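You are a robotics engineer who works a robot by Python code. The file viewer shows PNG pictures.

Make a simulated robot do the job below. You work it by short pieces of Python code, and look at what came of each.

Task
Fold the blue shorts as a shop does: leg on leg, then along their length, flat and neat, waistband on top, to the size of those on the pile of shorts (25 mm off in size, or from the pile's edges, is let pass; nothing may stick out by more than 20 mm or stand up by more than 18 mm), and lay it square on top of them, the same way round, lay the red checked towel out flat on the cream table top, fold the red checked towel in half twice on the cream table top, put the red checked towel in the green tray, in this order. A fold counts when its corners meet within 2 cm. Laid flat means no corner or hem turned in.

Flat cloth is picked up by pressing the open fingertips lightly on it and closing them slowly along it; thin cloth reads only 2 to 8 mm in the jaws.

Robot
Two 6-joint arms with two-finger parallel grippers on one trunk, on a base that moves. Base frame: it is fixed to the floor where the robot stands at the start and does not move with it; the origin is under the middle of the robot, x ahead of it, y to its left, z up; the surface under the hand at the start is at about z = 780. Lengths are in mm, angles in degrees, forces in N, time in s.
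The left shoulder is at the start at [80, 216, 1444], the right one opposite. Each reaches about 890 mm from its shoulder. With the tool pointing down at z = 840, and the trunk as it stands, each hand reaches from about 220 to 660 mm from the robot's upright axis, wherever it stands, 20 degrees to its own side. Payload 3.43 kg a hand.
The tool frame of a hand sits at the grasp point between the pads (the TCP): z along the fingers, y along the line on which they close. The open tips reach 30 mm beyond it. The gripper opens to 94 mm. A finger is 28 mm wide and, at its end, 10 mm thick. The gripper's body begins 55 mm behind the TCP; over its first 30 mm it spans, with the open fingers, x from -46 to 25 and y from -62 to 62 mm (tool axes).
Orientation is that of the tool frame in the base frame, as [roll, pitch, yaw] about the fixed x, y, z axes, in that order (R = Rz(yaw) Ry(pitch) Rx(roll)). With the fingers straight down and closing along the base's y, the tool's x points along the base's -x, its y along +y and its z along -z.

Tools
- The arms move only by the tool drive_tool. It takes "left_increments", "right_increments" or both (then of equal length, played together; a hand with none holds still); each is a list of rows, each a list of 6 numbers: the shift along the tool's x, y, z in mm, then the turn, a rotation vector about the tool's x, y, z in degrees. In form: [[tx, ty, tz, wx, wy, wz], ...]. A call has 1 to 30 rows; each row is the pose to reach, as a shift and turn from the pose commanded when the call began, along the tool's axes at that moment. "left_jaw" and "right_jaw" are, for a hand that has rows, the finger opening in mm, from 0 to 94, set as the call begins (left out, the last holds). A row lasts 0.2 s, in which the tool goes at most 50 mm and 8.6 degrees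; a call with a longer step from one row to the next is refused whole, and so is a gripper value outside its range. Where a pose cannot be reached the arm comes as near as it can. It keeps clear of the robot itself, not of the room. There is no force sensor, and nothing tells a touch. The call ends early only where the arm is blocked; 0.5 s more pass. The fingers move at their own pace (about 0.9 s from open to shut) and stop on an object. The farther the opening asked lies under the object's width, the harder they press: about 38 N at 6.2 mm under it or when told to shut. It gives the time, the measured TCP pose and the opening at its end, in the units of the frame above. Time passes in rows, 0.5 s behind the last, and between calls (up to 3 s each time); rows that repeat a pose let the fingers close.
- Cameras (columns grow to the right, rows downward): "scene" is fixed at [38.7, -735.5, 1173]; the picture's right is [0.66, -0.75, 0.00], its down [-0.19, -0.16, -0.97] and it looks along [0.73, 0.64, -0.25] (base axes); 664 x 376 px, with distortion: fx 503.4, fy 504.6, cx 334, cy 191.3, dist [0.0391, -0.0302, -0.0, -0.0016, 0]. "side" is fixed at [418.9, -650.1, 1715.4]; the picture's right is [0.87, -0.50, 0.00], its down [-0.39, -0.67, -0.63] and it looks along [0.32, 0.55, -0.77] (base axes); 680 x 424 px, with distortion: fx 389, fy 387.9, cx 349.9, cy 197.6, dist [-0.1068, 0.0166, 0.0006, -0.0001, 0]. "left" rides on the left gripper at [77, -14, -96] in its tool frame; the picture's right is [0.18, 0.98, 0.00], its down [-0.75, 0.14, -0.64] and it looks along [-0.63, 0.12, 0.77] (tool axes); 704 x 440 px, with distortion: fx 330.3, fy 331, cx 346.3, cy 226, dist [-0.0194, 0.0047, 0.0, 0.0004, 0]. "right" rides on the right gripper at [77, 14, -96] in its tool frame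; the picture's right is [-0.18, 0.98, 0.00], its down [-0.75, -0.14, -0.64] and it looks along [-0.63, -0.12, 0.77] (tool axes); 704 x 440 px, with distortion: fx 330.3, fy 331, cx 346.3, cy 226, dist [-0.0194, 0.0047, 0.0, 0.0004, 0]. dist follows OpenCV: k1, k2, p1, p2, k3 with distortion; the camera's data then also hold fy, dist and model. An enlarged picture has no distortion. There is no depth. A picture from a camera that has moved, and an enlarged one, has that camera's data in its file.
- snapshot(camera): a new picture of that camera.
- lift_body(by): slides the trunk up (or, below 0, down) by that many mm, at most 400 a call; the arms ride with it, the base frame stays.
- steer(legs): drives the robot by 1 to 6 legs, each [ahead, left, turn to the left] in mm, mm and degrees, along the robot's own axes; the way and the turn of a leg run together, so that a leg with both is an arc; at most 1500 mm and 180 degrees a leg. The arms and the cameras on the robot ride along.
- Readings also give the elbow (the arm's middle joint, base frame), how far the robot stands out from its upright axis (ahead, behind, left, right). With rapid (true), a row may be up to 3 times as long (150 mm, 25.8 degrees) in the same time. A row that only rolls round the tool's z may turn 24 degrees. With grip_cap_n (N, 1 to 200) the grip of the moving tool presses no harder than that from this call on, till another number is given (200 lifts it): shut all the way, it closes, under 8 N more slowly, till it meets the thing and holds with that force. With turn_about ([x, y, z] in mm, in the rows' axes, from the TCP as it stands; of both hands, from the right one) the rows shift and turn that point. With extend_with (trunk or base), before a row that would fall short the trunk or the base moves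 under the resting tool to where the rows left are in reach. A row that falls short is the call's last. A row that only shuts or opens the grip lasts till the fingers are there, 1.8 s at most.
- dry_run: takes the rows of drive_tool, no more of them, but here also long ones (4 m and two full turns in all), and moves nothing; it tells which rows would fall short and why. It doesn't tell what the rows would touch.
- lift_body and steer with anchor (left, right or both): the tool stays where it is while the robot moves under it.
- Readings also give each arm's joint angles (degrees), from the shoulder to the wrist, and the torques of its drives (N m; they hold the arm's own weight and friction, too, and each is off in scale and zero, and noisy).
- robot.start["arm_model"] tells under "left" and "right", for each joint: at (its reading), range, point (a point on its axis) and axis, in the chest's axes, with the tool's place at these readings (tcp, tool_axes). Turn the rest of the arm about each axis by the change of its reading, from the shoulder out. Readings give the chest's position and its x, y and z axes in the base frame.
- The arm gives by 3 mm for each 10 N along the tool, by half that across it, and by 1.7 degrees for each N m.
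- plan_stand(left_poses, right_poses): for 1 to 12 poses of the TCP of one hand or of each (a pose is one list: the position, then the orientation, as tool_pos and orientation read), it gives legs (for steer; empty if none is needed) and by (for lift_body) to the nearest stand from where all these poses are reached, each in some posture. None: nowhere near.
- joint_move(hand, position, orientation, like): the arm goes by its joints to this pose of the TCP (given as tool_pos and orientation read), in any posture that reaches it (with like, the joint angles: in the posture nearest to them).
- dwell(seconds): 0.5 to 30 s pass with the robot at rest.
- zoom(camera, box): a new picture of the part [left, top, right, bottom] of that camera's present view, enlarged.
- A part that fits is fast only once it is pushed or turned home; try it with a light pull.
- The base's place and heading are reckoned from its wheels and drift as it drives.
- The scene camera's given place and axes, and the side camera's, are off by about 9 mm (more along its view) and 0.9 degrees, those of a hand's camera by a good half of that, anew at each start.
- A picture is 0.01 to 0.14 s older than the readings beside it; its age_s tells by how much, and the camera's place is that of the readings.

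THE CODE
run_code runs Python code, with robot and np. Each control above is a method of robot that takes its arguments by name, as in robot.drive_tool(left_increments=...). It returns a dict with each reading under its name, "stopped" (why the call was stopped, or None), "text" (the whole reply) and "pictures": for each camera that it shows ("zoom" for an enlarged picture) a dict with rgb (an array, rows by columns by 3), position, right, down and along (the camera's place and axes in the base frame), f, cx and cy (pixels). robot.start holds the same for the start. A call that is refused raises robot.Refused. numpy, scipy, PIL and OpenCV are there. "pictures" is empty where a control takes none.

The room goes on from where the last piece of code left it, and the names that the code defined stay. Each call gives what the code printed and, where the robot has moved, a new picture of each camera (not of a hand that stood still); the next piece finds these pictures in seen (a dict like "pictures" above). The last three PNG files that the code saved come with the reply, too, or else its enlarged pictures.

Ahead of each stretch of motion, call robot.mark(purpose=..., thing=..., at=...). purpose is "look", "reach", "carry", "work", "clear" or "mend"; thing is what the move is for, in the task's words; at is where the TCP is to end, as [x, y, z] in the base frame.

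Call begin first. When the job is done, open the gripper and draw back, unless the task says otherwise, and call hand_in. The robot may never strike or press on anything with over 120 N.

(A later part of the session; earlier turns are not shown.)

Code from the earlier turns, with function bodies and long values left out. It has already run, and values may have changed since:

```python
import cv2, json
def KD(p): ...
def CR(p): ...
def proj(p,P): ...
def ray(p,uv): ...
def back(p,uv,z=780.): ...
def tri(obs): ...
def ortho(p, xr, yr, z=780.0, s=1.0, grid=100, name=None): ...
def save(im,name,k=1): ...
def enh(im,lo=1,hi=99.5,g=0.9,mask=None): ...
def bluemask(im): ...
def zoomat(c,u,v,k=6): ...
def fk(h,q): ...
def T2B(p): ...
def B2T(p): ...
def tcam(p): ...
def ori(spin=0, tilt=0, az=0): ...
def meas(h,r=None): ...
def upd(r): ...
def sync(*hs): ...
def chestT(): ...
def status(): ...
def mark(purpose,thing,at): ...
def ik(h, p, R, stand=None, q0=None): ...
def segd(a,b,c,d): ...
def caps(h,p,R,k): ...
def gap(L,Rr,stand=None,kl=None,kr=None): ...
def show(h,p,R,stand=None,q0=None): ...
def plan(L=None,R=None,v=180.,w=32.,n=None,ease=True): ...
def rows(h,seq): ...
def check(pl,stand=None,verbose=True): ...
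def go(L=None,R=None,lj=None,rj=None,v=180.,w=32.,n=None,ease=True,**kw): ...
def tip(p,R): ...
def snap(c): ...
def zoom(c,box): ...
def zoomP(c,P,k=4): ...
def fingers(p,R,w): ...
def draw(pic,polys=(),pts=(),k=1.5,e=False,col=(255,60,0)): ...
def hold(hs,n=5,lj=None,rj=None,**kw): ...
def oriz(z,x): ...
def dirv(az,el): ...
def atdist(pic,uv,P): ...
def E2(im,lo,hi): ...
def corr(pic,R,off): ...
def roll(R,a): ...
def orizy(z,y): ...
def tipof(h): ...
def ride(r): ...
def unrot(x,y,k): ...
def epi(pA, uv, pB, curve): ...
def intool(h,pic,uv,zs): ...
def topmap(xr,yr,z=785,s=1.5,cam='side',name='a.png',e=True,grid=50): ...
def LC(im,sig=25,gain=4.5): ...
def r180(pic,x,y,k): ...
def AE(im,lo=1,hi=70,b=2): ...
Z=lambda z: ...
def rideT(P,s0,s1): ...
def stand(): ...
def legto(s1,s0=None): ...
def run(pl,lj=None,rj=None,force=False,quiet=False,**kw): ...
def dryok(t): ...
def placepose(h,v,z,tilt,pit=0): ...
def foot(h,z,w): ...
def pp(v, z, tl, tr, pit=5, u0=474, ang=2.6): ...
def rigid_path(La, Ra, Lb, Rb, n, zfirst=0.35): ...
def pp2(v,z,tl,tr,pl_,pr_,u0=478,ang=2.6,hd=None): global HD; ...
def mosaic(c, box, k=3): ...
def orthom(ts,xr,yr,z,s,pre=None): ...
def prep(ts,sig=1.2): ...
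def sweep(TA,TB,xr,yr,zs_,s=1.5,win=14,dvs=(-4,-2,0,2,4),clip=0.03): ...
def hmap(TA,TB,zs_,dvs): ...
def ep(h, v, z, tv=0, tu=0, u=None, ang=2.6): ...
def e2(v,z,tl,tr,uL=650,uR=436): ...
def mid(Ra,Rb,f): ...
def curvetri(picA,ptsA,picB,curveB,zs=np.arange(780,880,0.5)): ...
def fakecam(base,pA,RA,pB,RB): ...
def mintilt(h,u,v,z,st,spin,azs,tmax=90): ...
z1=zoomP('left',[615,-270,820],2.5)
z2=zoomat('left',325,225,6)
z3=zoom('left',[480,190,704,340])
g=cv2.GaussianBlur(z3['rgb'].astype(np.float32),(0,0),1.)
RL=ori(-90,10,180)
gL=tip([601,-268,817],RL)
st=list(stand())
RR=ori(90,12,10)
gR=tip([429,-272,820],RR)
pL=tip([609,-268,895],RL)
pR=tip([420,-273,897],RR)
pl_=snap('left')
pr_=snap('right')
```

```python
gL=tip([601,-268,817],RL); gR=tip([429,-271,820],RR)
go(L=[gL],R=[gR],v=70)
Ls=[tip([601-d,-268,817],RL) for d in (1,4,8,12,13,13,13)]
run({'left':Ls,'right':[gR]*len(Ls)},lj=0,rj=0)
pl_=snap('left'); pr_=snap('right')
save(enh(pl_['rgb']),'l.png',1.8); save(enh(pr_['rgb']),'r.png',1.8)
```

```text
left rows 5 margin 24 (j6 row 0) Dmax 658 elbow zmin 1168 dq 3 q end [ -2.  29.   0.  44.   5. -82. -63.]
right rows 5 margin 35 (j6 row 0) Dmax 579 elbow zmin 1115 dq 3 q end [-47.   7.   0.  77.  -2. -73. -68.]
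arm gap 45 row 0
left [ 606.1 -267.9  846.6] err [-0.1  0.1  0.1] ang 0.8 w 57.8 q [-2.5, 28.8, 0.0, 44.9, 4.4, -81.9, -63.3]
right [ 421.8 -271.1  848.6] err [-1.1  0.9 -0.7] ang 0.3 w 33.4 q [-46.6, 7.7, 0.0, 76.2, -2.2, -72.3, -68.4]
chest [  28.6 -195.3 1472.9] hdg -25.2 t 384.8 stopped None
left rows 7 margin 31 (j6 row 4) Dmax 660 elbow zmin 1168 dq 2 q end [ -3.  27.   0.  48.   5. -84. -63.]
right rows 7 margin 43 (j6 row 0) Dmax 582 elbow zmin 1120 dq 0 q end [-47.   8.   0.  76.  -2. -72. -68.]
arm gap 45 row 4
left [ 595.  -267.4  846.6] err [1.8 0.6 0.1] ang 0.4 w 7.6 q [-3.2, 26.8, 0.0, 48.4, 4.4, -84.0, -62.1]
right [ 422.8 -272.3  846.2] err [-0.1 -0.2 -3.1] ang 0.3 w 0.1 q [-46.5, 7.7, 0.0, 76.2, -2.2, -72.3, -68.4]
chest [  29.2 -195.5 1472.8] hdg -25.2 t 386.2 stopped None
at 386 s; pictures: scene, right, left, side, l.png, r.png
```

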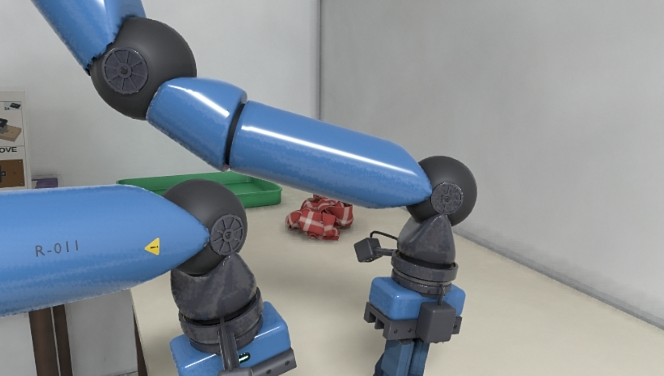

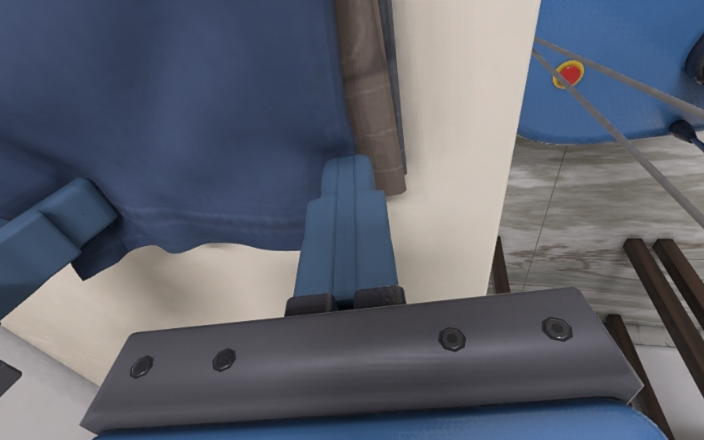

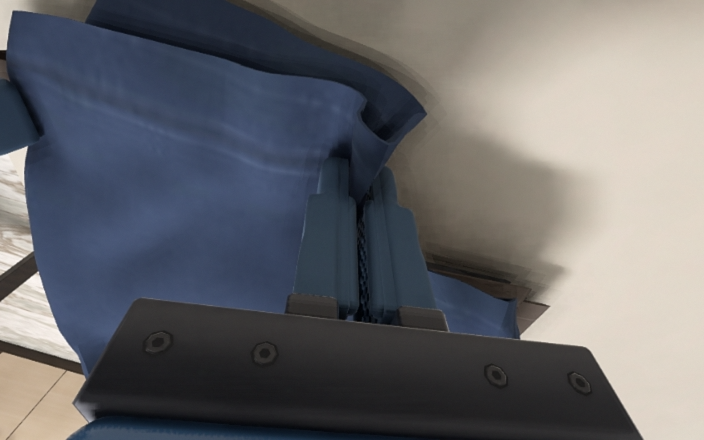

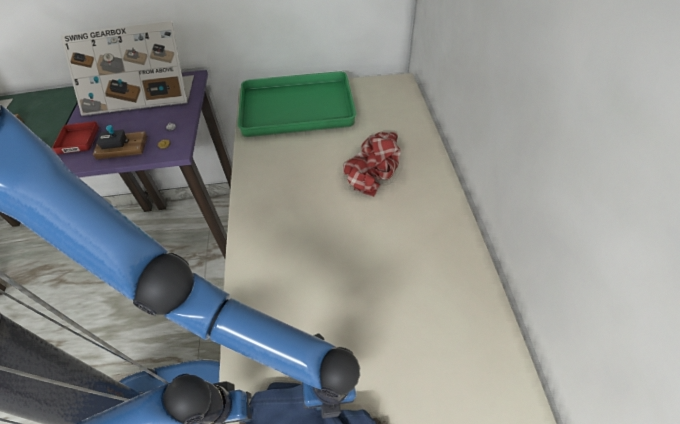

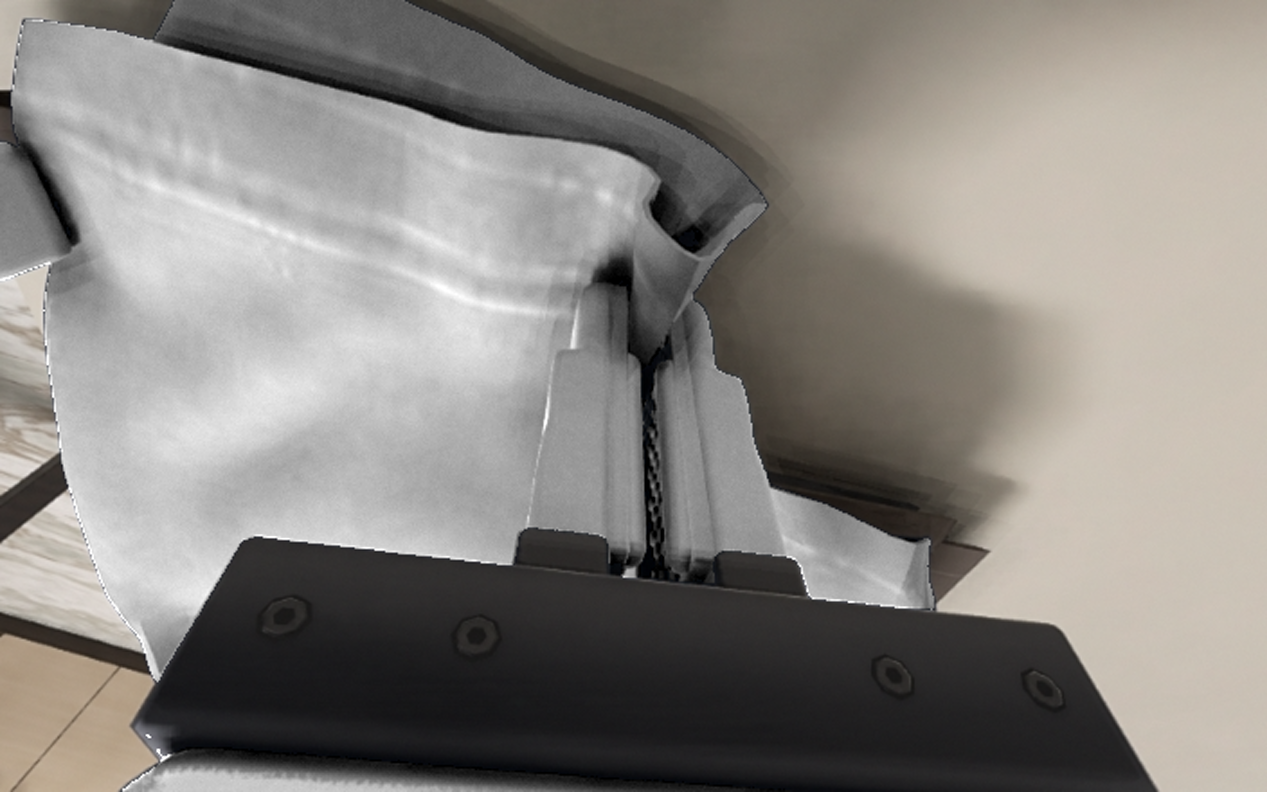

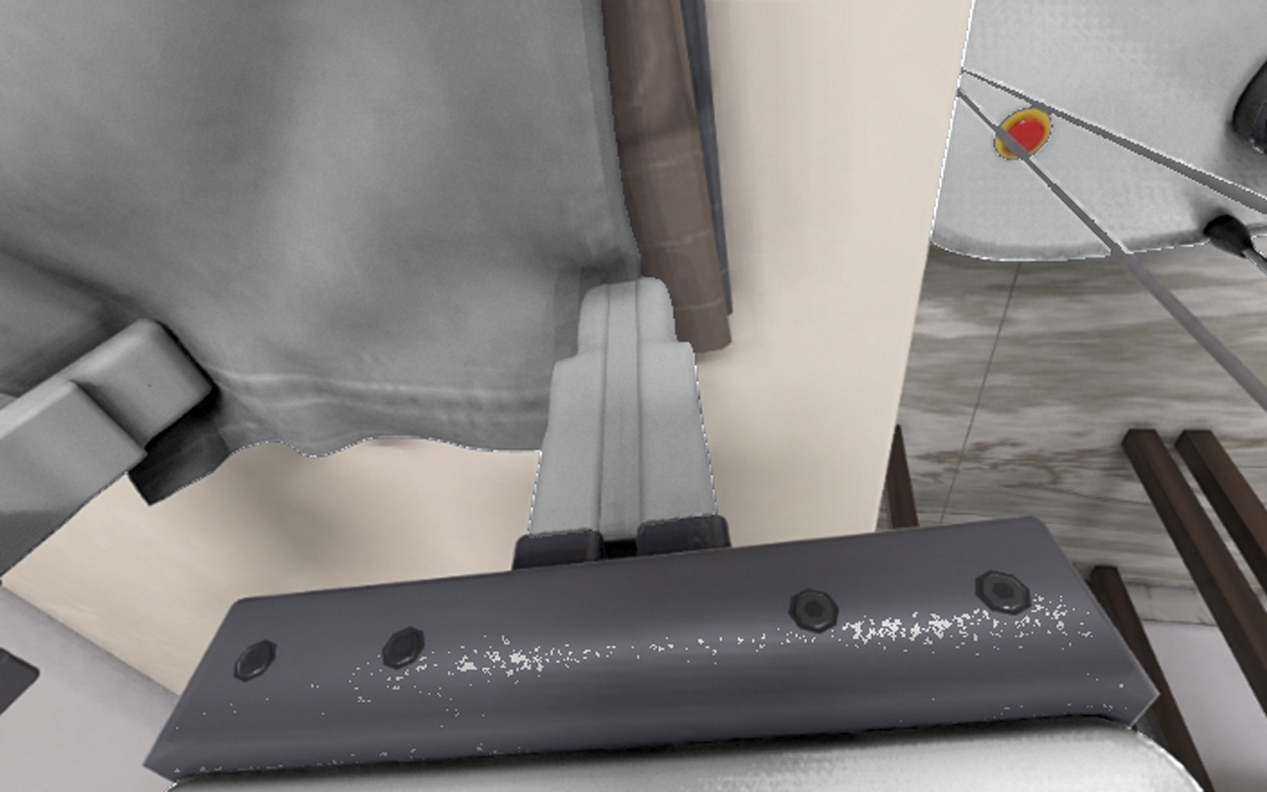

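```python
mark('mend','waistband of the blue shorts',tip([436,-271,811],RR)[0])
run({'right':[tip([429,-271,826],RR),tip([430,-271,830],RR),tip([431,-271,830],RR),tip([432,-271,828],RR)]},rj=38,quiet=True)
go(R=[tip([432,-271,813],RR)],v=50)
run({'right':[tip([432+d,-271,812],RR) for d in (0,1,3,4,4,4)]},rj=0)
pr_=snap('right');save(enh(pr_['rgb']),'r.png',1.8)
```

```text
right rows 3 margin 42 (j6 row 0) Dmax 589 elbow zmin 1120 dq 1 q end [-46.   9.   0.  74.  -2. -71. -68.]
arm gap 42 row 0
left [ 592.6 -268.1  846.3] err [-0.6 -0.1 -0.2] ang 0.5 w 7.5 q [-3.2, 26.8, 0.0, 48.2, 4.4, -83.8, -62.1]
right [ 426.  -272.7  842.4] err [ 0.1 -0.6  0.1] ang 0.4 w 38.1 q [-46.4, 8.4, 0.0, 74.6, -2.3, -71.5, -68.5]
chest [  29.  -195.5 1472.3] hdg -25.2 t 388.3 stopped None
right rows 6 margin 44 (j6 row 0) Dmax 592 elbow zmin 1120 dq 1 q end [-46.   9.   0.  73.  -2. -71. -68.]
arm gap 38 row 3
left [ 591.8 -268.   846.2] err [-1.4 -0.  -0.3] ang 0.4 w 7.6 q [-3.2, 26.7, 0.0, 48.2, 4.6, -84.0, -62.2]
right [ 431.4 -271.7  844.2] err [1.5 0.4 2.9] ang 0.4 w 2.6 q [-46.3, 9.1, 0.0, 73.6, -2.3, -70.8, -68.5]
chest [  28.6 -195.3 1472.2] hdg -25.2 t 389.6 stopped None
at 390 s; pictures: scene, right, side, r.png
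```

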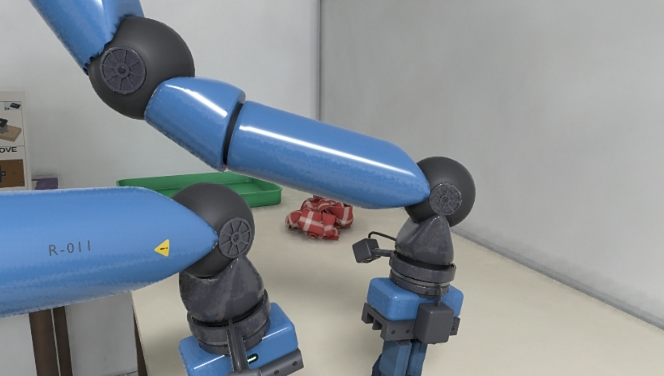

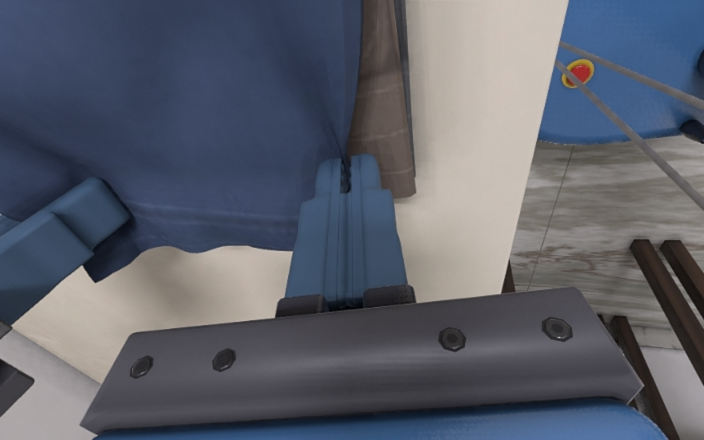

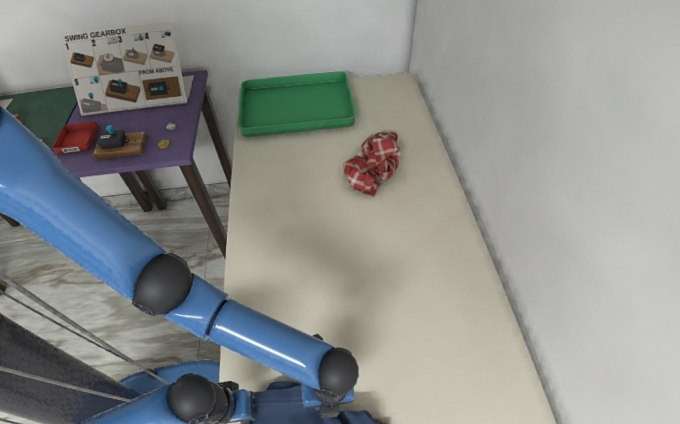

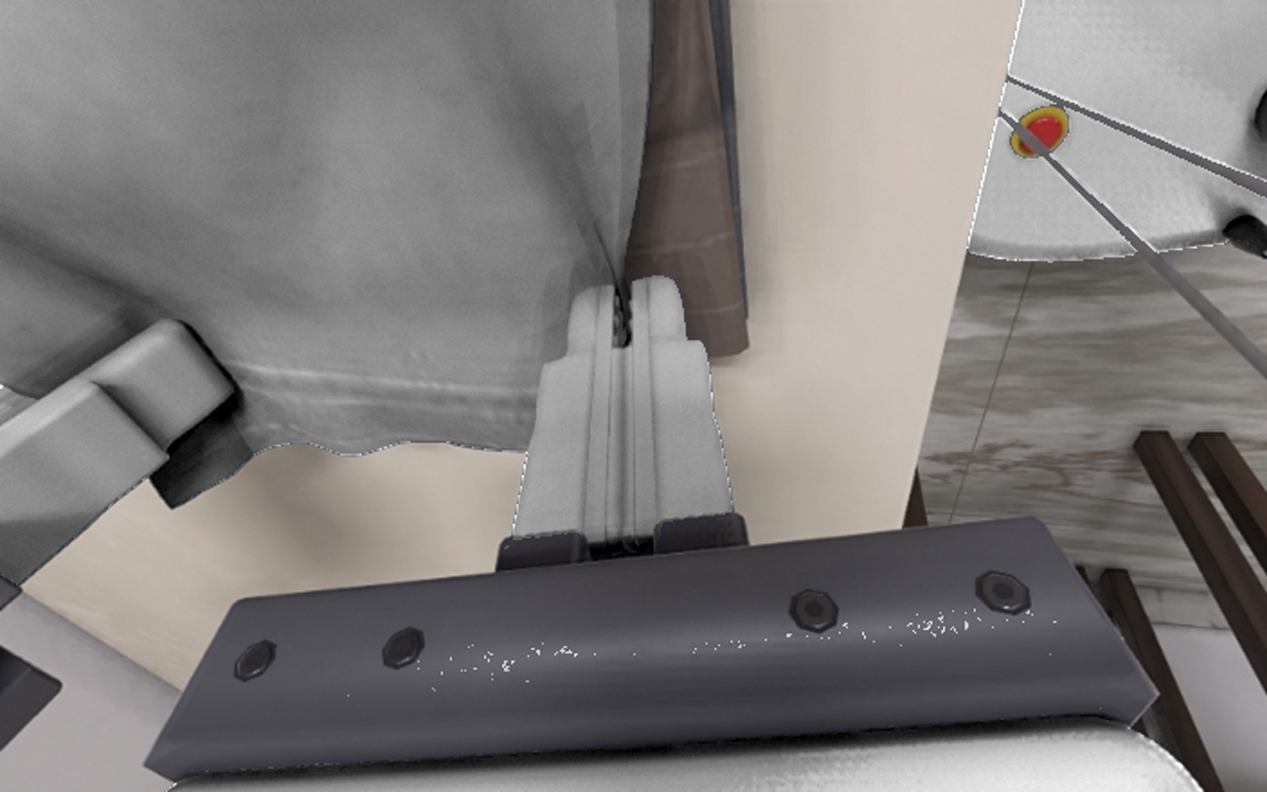

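```python
ZS=[815,950,1050,1150,1290,1340]
def tv(t,az): return [t*np.cos(np.radians(az)),t*np.sin(np.radians(az))]
TL=np.array([tv(10,180),tv(0,0),tv(12,-30),tv(31,-30),tv(53,-18),tv(60,-15)])
TR=np.array([tv(12,10),tv(12,10),tv(18,15),tv(33,25),tv(56,46),tv(63,48)])
def hp(v,z,uL=586,uR=434,dvR=-3,dzR=-3,xL=(0,0),xR=(0,0)):
    out=[]
    for T_,sp,P,x in((TL,-90,[uL,v,z],xL),(TR,90,[uR,v+dvR,z+dzR],xR)):
        a=np.array([np.interp(z,ZS,T_[:,i]) for i in(0,1)])+x
        out.append(tip(P,ori(sp,np.hypot(*a),np.degrees(np.arctan2(a[1],a[0])))))
    return out
def hgo(pts,v=120,**kw):
    P=[hp(*x[:2],**(x[2] if len(x)>2 else {})) for x in pts]
    return go(L=[a for a,b in P],R=[b for a,b in P],v=v,**kw)
mark('mend','blue shorts',hp(-335,1040)[0][0])
ride(robot.lift_body(by=33));status()
hgo([(-285,920),(-335,1040)])
pl_=snap('left'); pr_=snap('right')
save(enh(pl_['rgb']),'l.png',1.8); save(enh(pr_['rgb']),'r.png',1.8); save(enh(snap('scene')['rgb']),'s.png',2)
```

```text
left [ 591.5 -268.5  874.5] err [-4.4 -0.5 -1.1] ang 0.3 w 7.3 q [-3.3, 26.1, 0.0, 49.1, 4.6, -84.1, -62.2]
right [ 430.3 -273.1  872.2] err [-2.2 -1.   1.4] ang 0.2 w 2.5 q [-46.3, 9.1, 0.0, 73.4, -2.4, -70.9, -68.5]
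chest [  32.7 -195.4 1502.5] hdg -25.2 t 390.7 stopped None
left rows 10 margin 10 (j6 row 9) Dmax 640 elbow zmin 1166 dq 9 q end [ -13.   18.    0.   98.   -2. -105.  -52.]
right rows 10 margin 14 (j6 row 9) Dmax 581 elbow zmin 1144 dq 6 q end [ -36.    4.    0.  114.    1. -101.  -79.]
arm gap 15 row 9
left [ 575.9 -332.6 1067. ] err [-5.2 -0.4 -2.5] ang 0.3 w 7.2 q [-13.6, 17.2, 0.0, 98.1, -1.8, -104.8, -52.0]
right [ 423.7 -341.3 1067.2] err [-1.6 -1.1  1.6] ang 0.3 w 2.5 q [-36.3, 4.1, 0.0, 114.4, 0.9, -101.4, -78.5]
chest [  32.8 -195.4 1502.6] hdg -25.2 t 393.2 stopped None
at 393 s; pictures: scene, right, left, side, l.png, r.png, s.png
```

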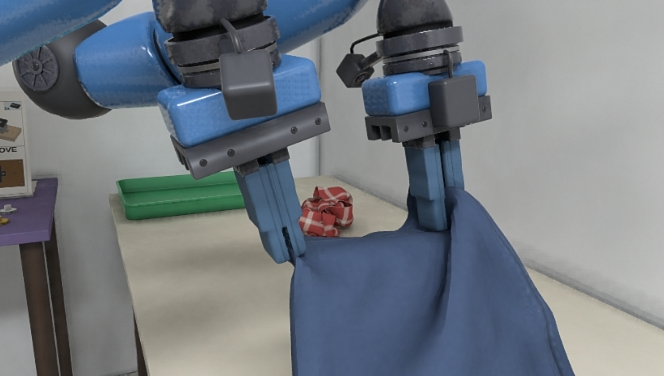

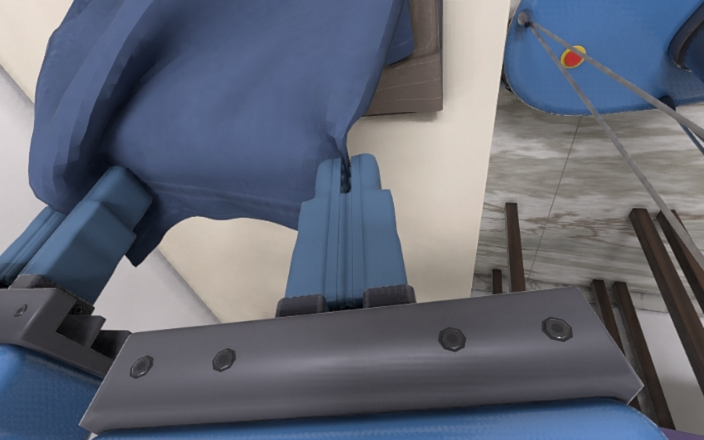

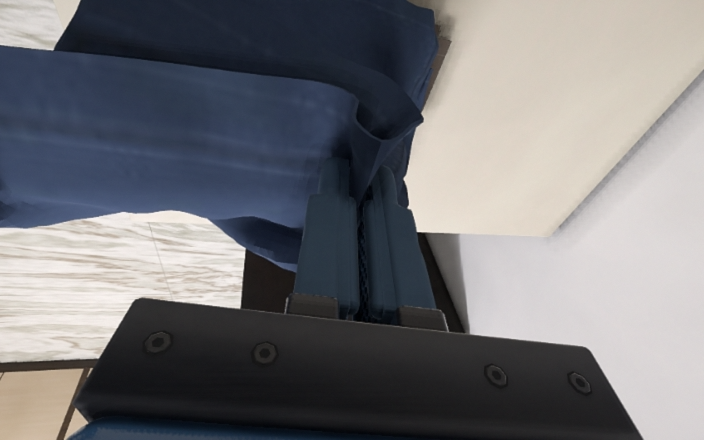

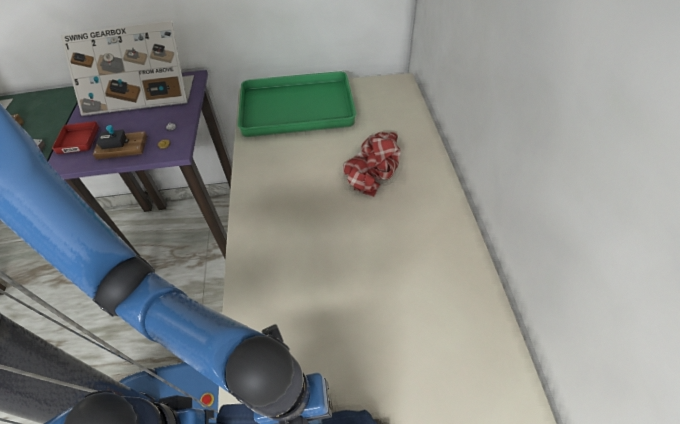

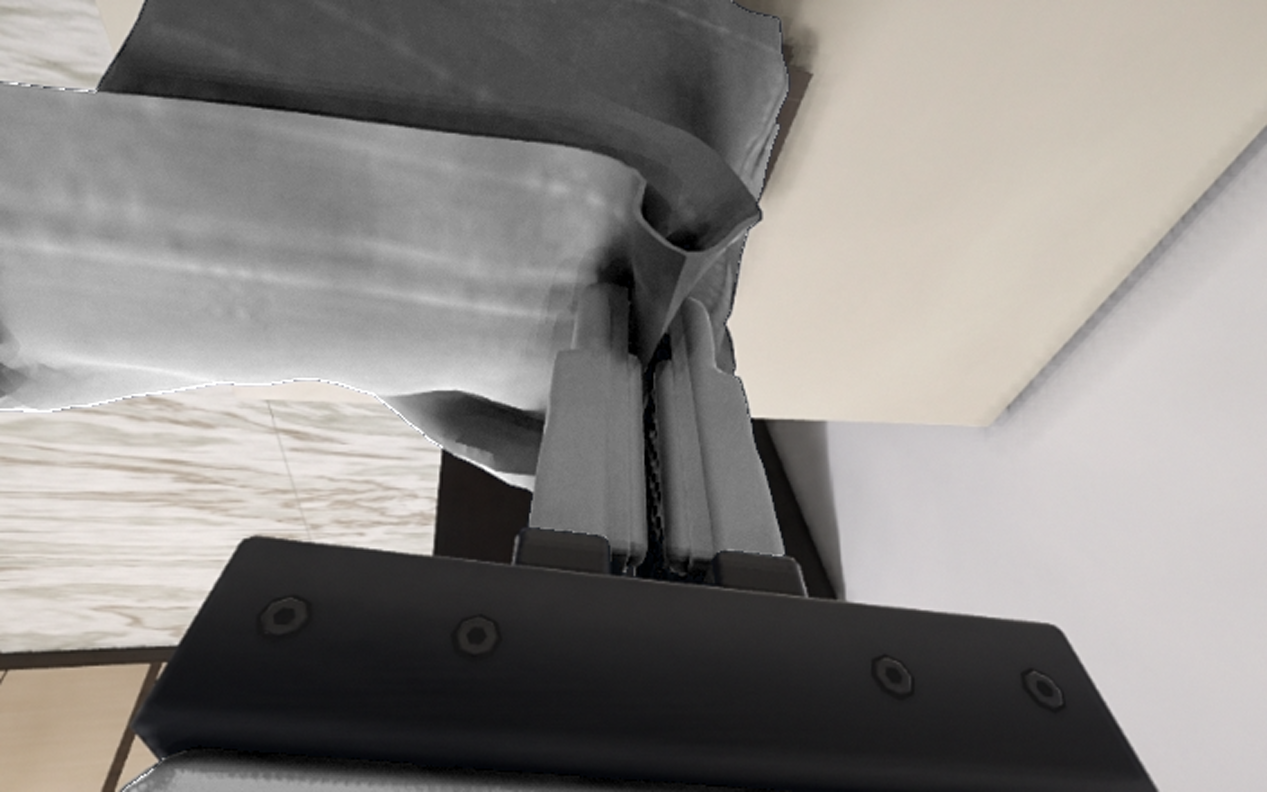

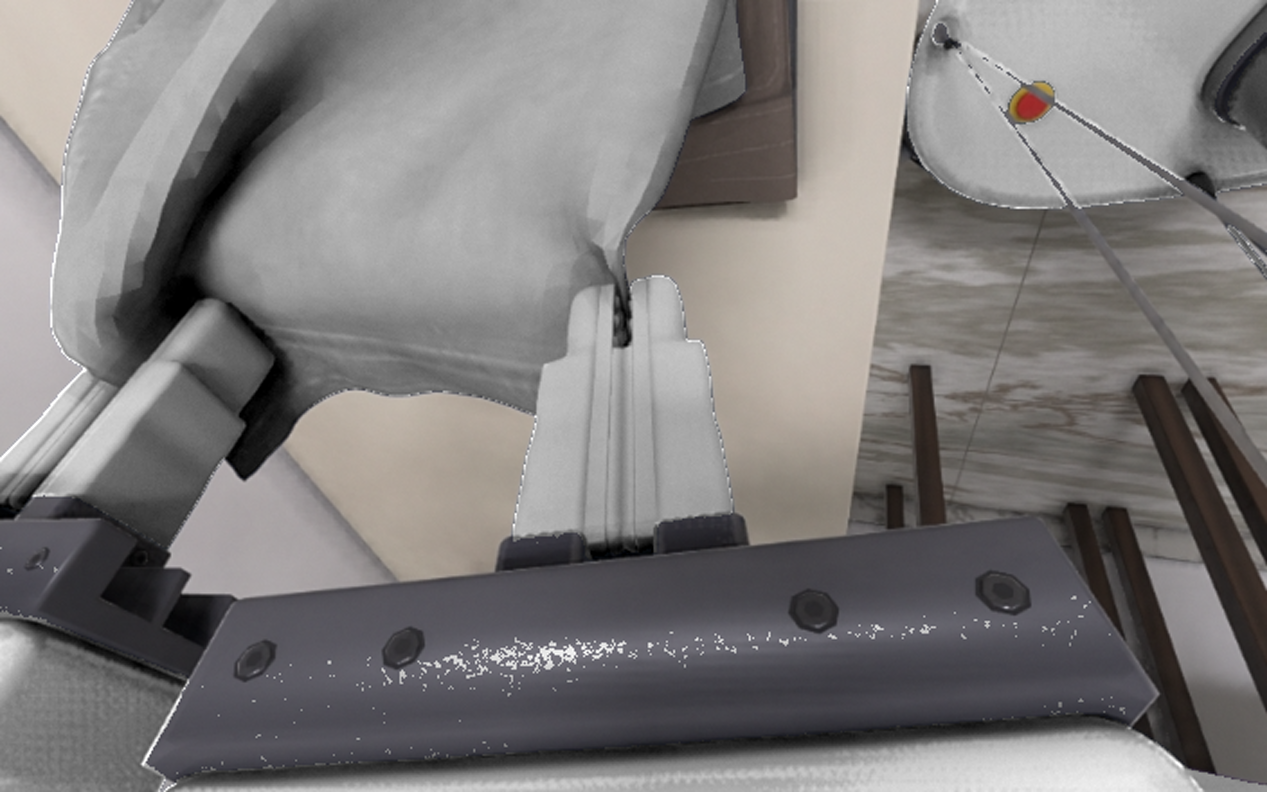

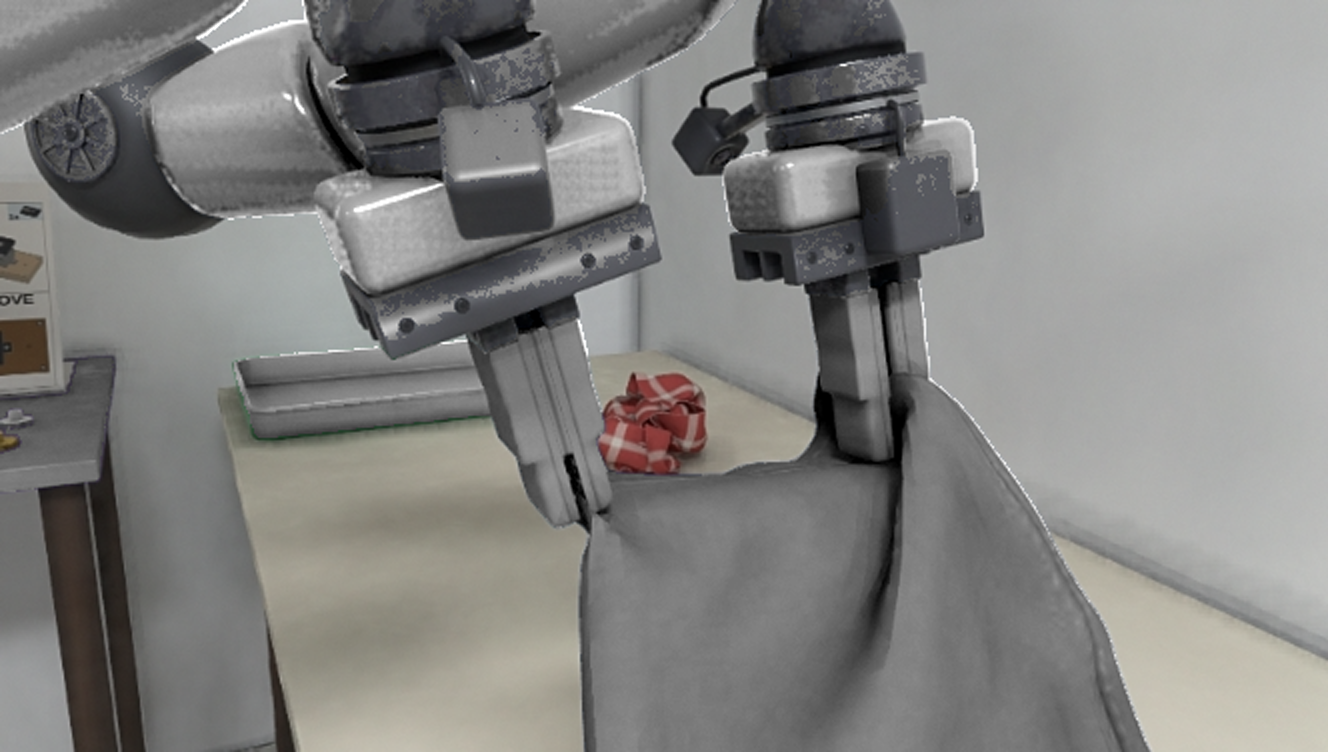

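```python
sync()
pts=[(-320,1100),(-300,1160),(-280,1220),(-255,1278)]
for x in pts:
    a,b=hp(*x);show('left',*a);show('right',*b);print(gap(a,b))
P=[hp(*x) for x in pts];pl=plan(L=[a for a,b in P],R=[b for a,b in P],v=120);check(pl)
print(robot.dry_run(**{h_+'_increments':rows(h_,pl[h_]) for h_ in pl})['text'])
```

```text
left [ 576. -315. 1128.] q [ -12.   13.    0.  113.   -3. -105.  -54.] margin 10(j6) D 438 elbow z 1159 OK
right [ 422. -328. 1124.] q [ -36.    4.    0.  124.    5. -103.  -77.] margin 12(j6) D 386 elbow z 1143 OK
18.60218975412249
left [ 572. -292. 1185.] q [ -11.   10.    0.  126.   -4. -104.  -56.] margin 11(j6) D 375 elbow z 1153 OK
right [ 419. -311. 1182.] q [ -36.    4.    0.  132.    9. -103.  -74.] margin 12(j6) D 344 elbow z 1144 OK
29.15762918528408
left [ 568. -272. 1242.] q [ -12.   10.    0.  136.  -10. -105.  -59.] margin 10(j6) D 326 elbow z 1152 OK
right [ 418. -296. 1239.] q [ -33.    7.    0.  138.   21. -104.  -69.] margin 9(j4) D 318 elbow z 1148 OK
27.263783379453017
left [ 564. -248. 1297.] q [ -12.   11.    0.  144.  -15. -105.  -64.] margin 3(j4) D 281 elbow z 1153 OK
right [ 417. -275. 1293.] q [ -32.   11.    0.  141.   31. -102.  -63.] margin 6(j4) D 302 elbow z 1153 OK
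13.327064656047064
left rows 12 margin 3 (j4 row 11) Dmax 490 elbow zmin 1152 dq 6 q end [ -12.   11.    0.  144.  -15. -105.  -64.]
right rows 12 margin 6 (j4 row 11) Dmax 422 elbow zmin 1143 dq 4 q end [ -32.   11.    0.  141.   31. -102.  -63.]
arm gap 13 row 0
every row is in reach
at 393 s; pictures: scene, side
```

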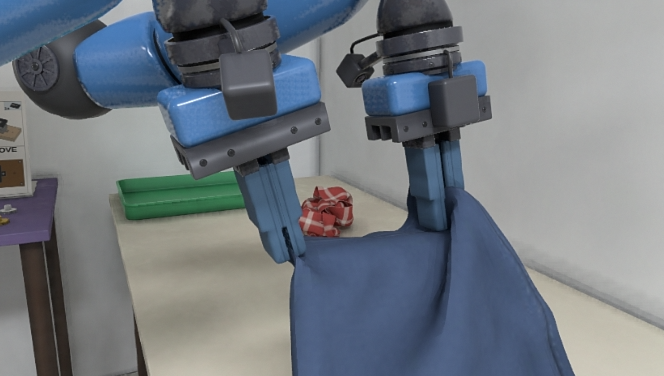

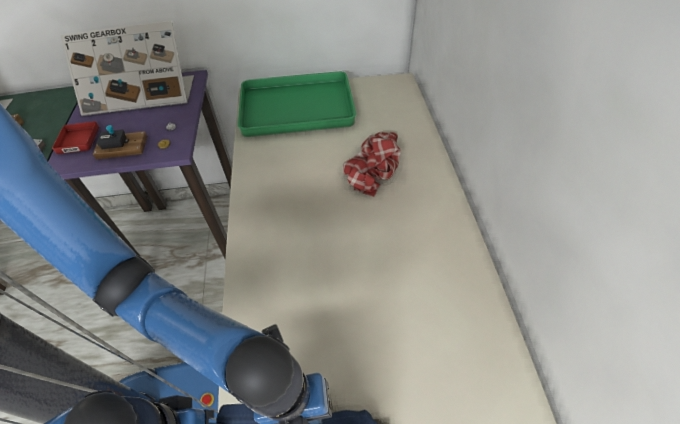

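```python
mark('mend','blue shorts',hp(-268,1268)[0][0])
hgo([(-320,1100),(-300,1160),(-283,1220),(-268,1268)],v=110)
pl_=snap('left'); pr_=snap('right')
save(enh(pl_['rgb']),'l.png',1.8); save(enh(pr_['rgb']),'r.png',1.8); save(enh(snap('scene')['rgb']),'s.png',2)
```

```text
left rows 12 margin 5 (j4 row 11) Dmax 491 elbow zmin 1152 dq 5 q end [ -13.   11.    0.  142.  -15. -105.  -62.]
right rows 12 margin 7 (j4 row 11) Dmax 423 elbow zmin 1143 dq 4 q end [ -30.   10.    0.  140.   31. -103.  -65.]
arm gap 13 row 0
left [ 561.1 -260.1 1289.7] err [-3.4  0.5  2.2] ang 0.7 w 7.2 q [-13.1, 11.3, 0.0, 142.7, -14.7, -106.3, -62.0]
right [ 418.2 -287.8 1282.9] err [ 1.2 -0.4 -0.5] ang 0.5 w 2.7 q [-30.3, 10.0, 0.0, 140.1, 30.1, -103.0, -64.6]
chest [  32.6 -195.4 1502.6] hdg -25.2 t 396.3 stopped None
at 398 s; pictures: scene, right, left, side, l.png, r.png, s.png
```

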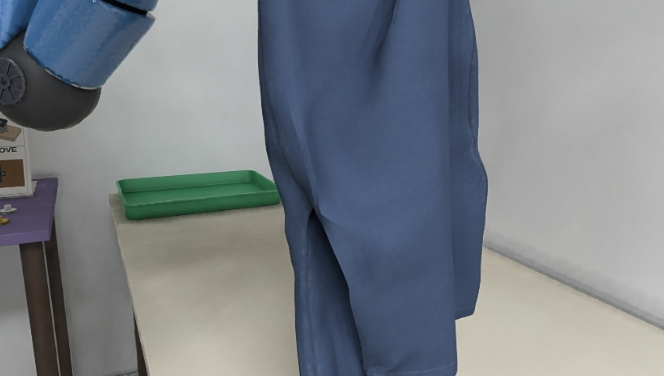

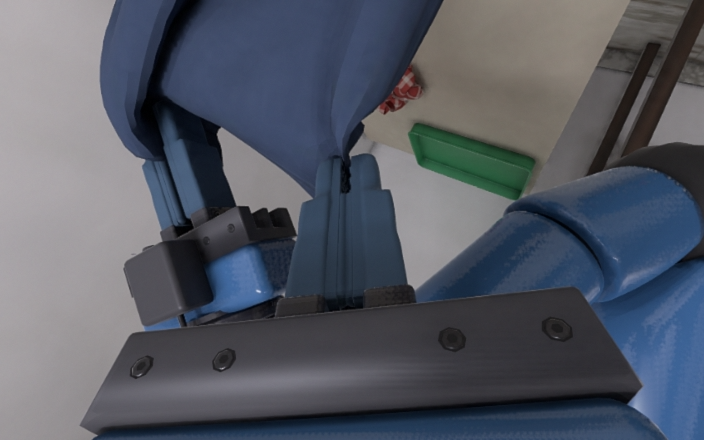

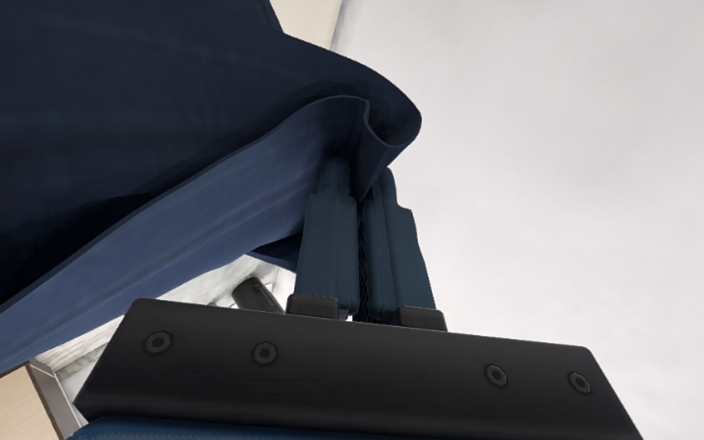

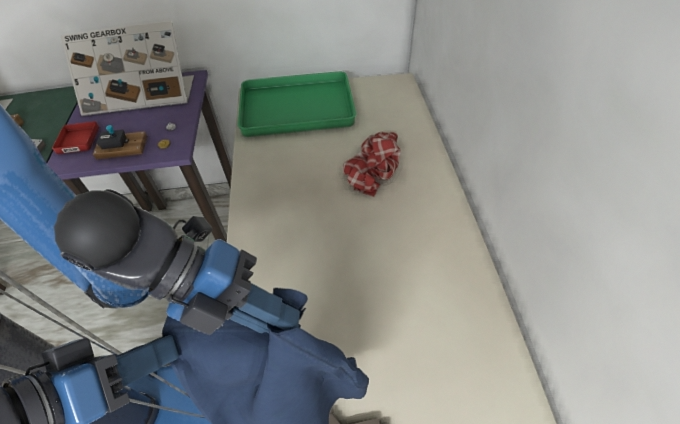

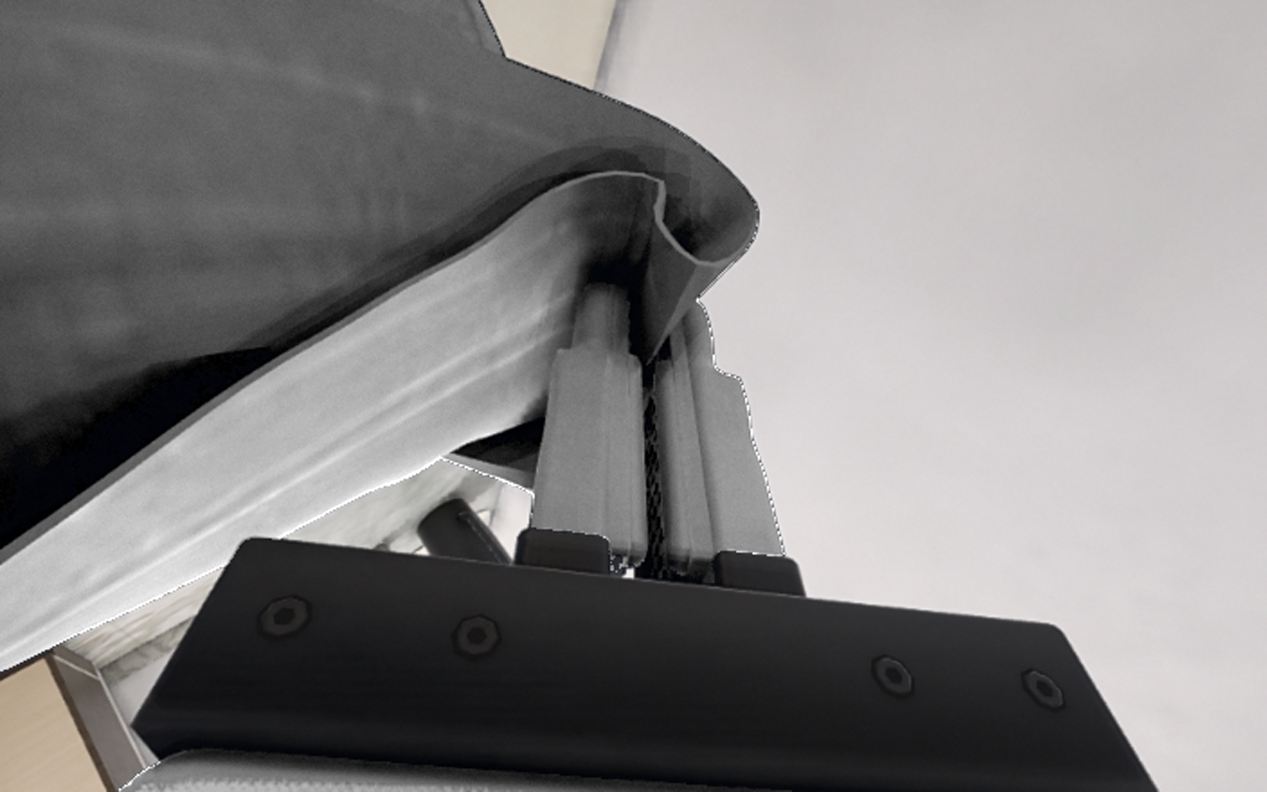

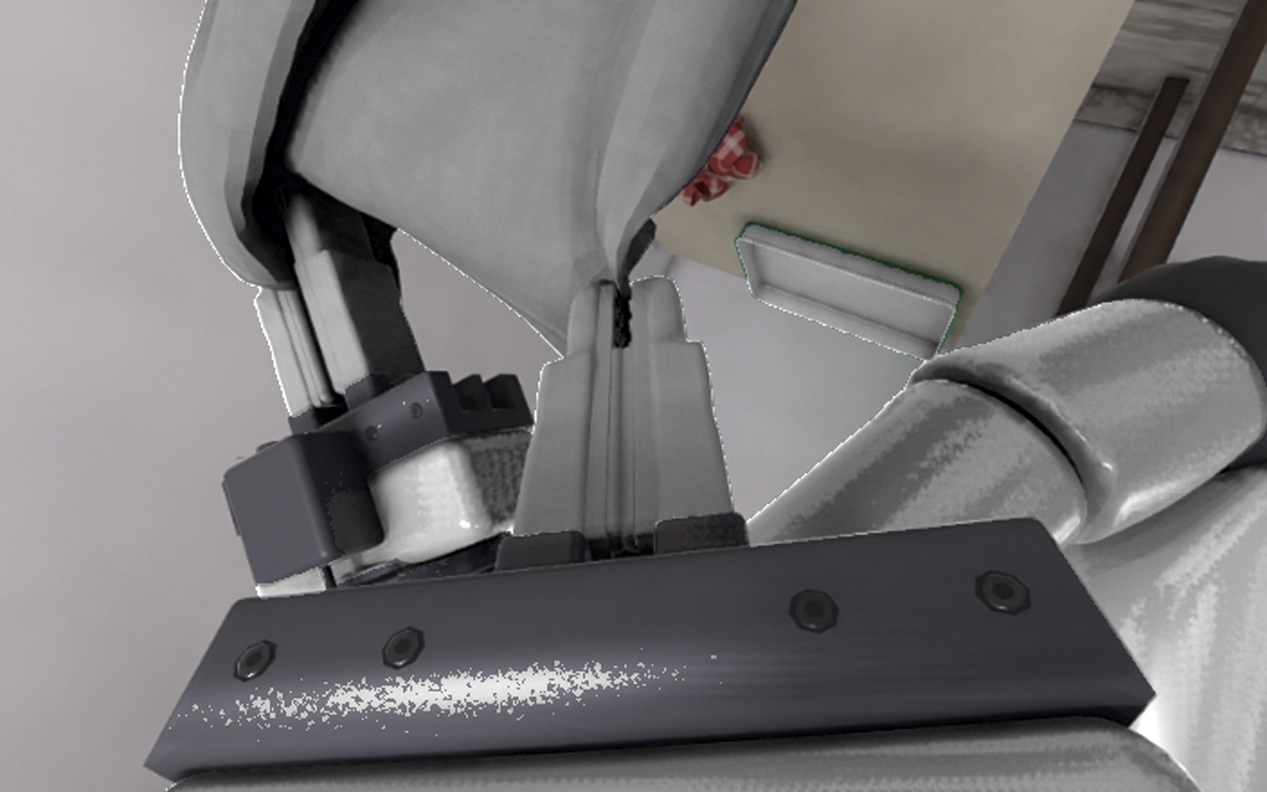

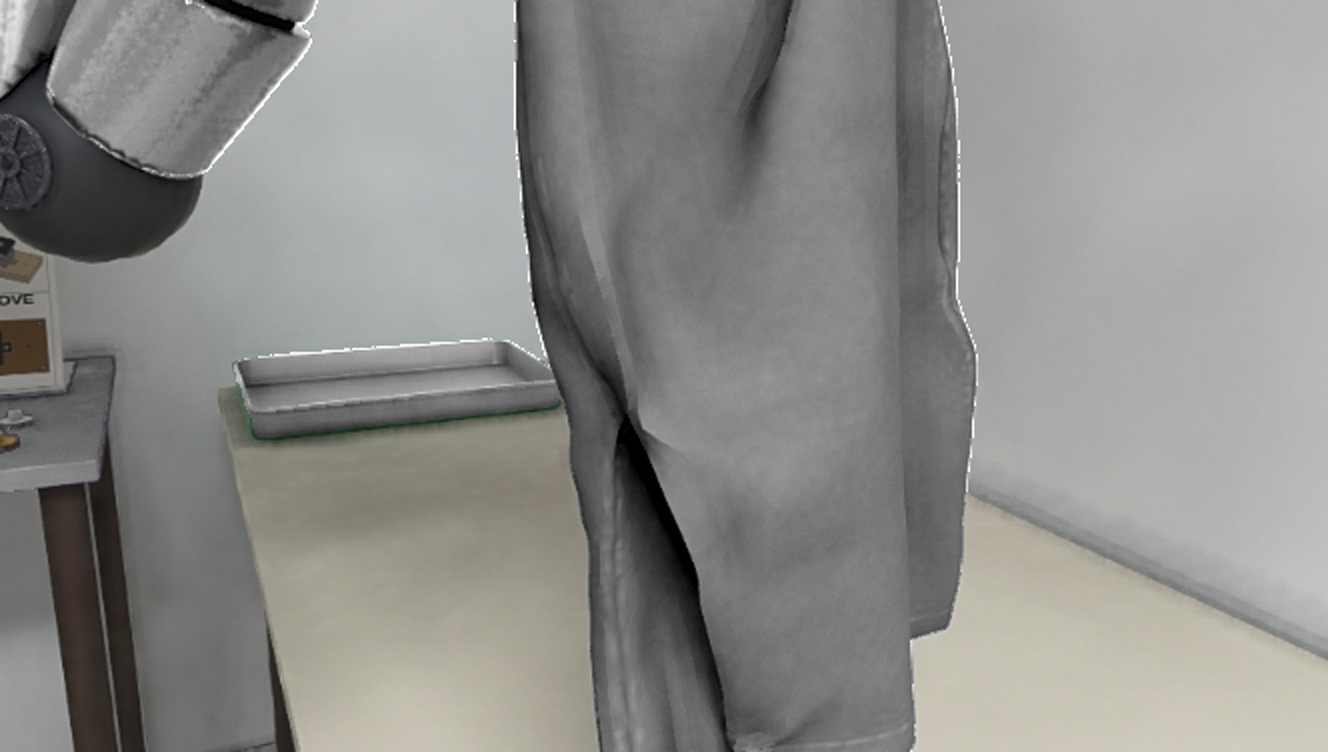

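```python
def gam(im,top=130,g=.6,s=1.): return (np.clip((cv2.GaussianBlur(im.astype(np.float32),(0,0),s)/top)**g,0,1)*255).astype(np.uint8)
z1=zoom('left',[0,0,440,275]); save(gam(z1['rgb'],80,.7),'a.png',1.8)
z2=zoom('side',[150,260,410,424]); save(enh(z2['rgb']),'b.png',2)
z3=zoom('scene',[240,150,540,376]); save(enh(z3['rgb']),'c.png',2)
```

```text
at 399 s; pictures: a.png, b.png, c.png
```

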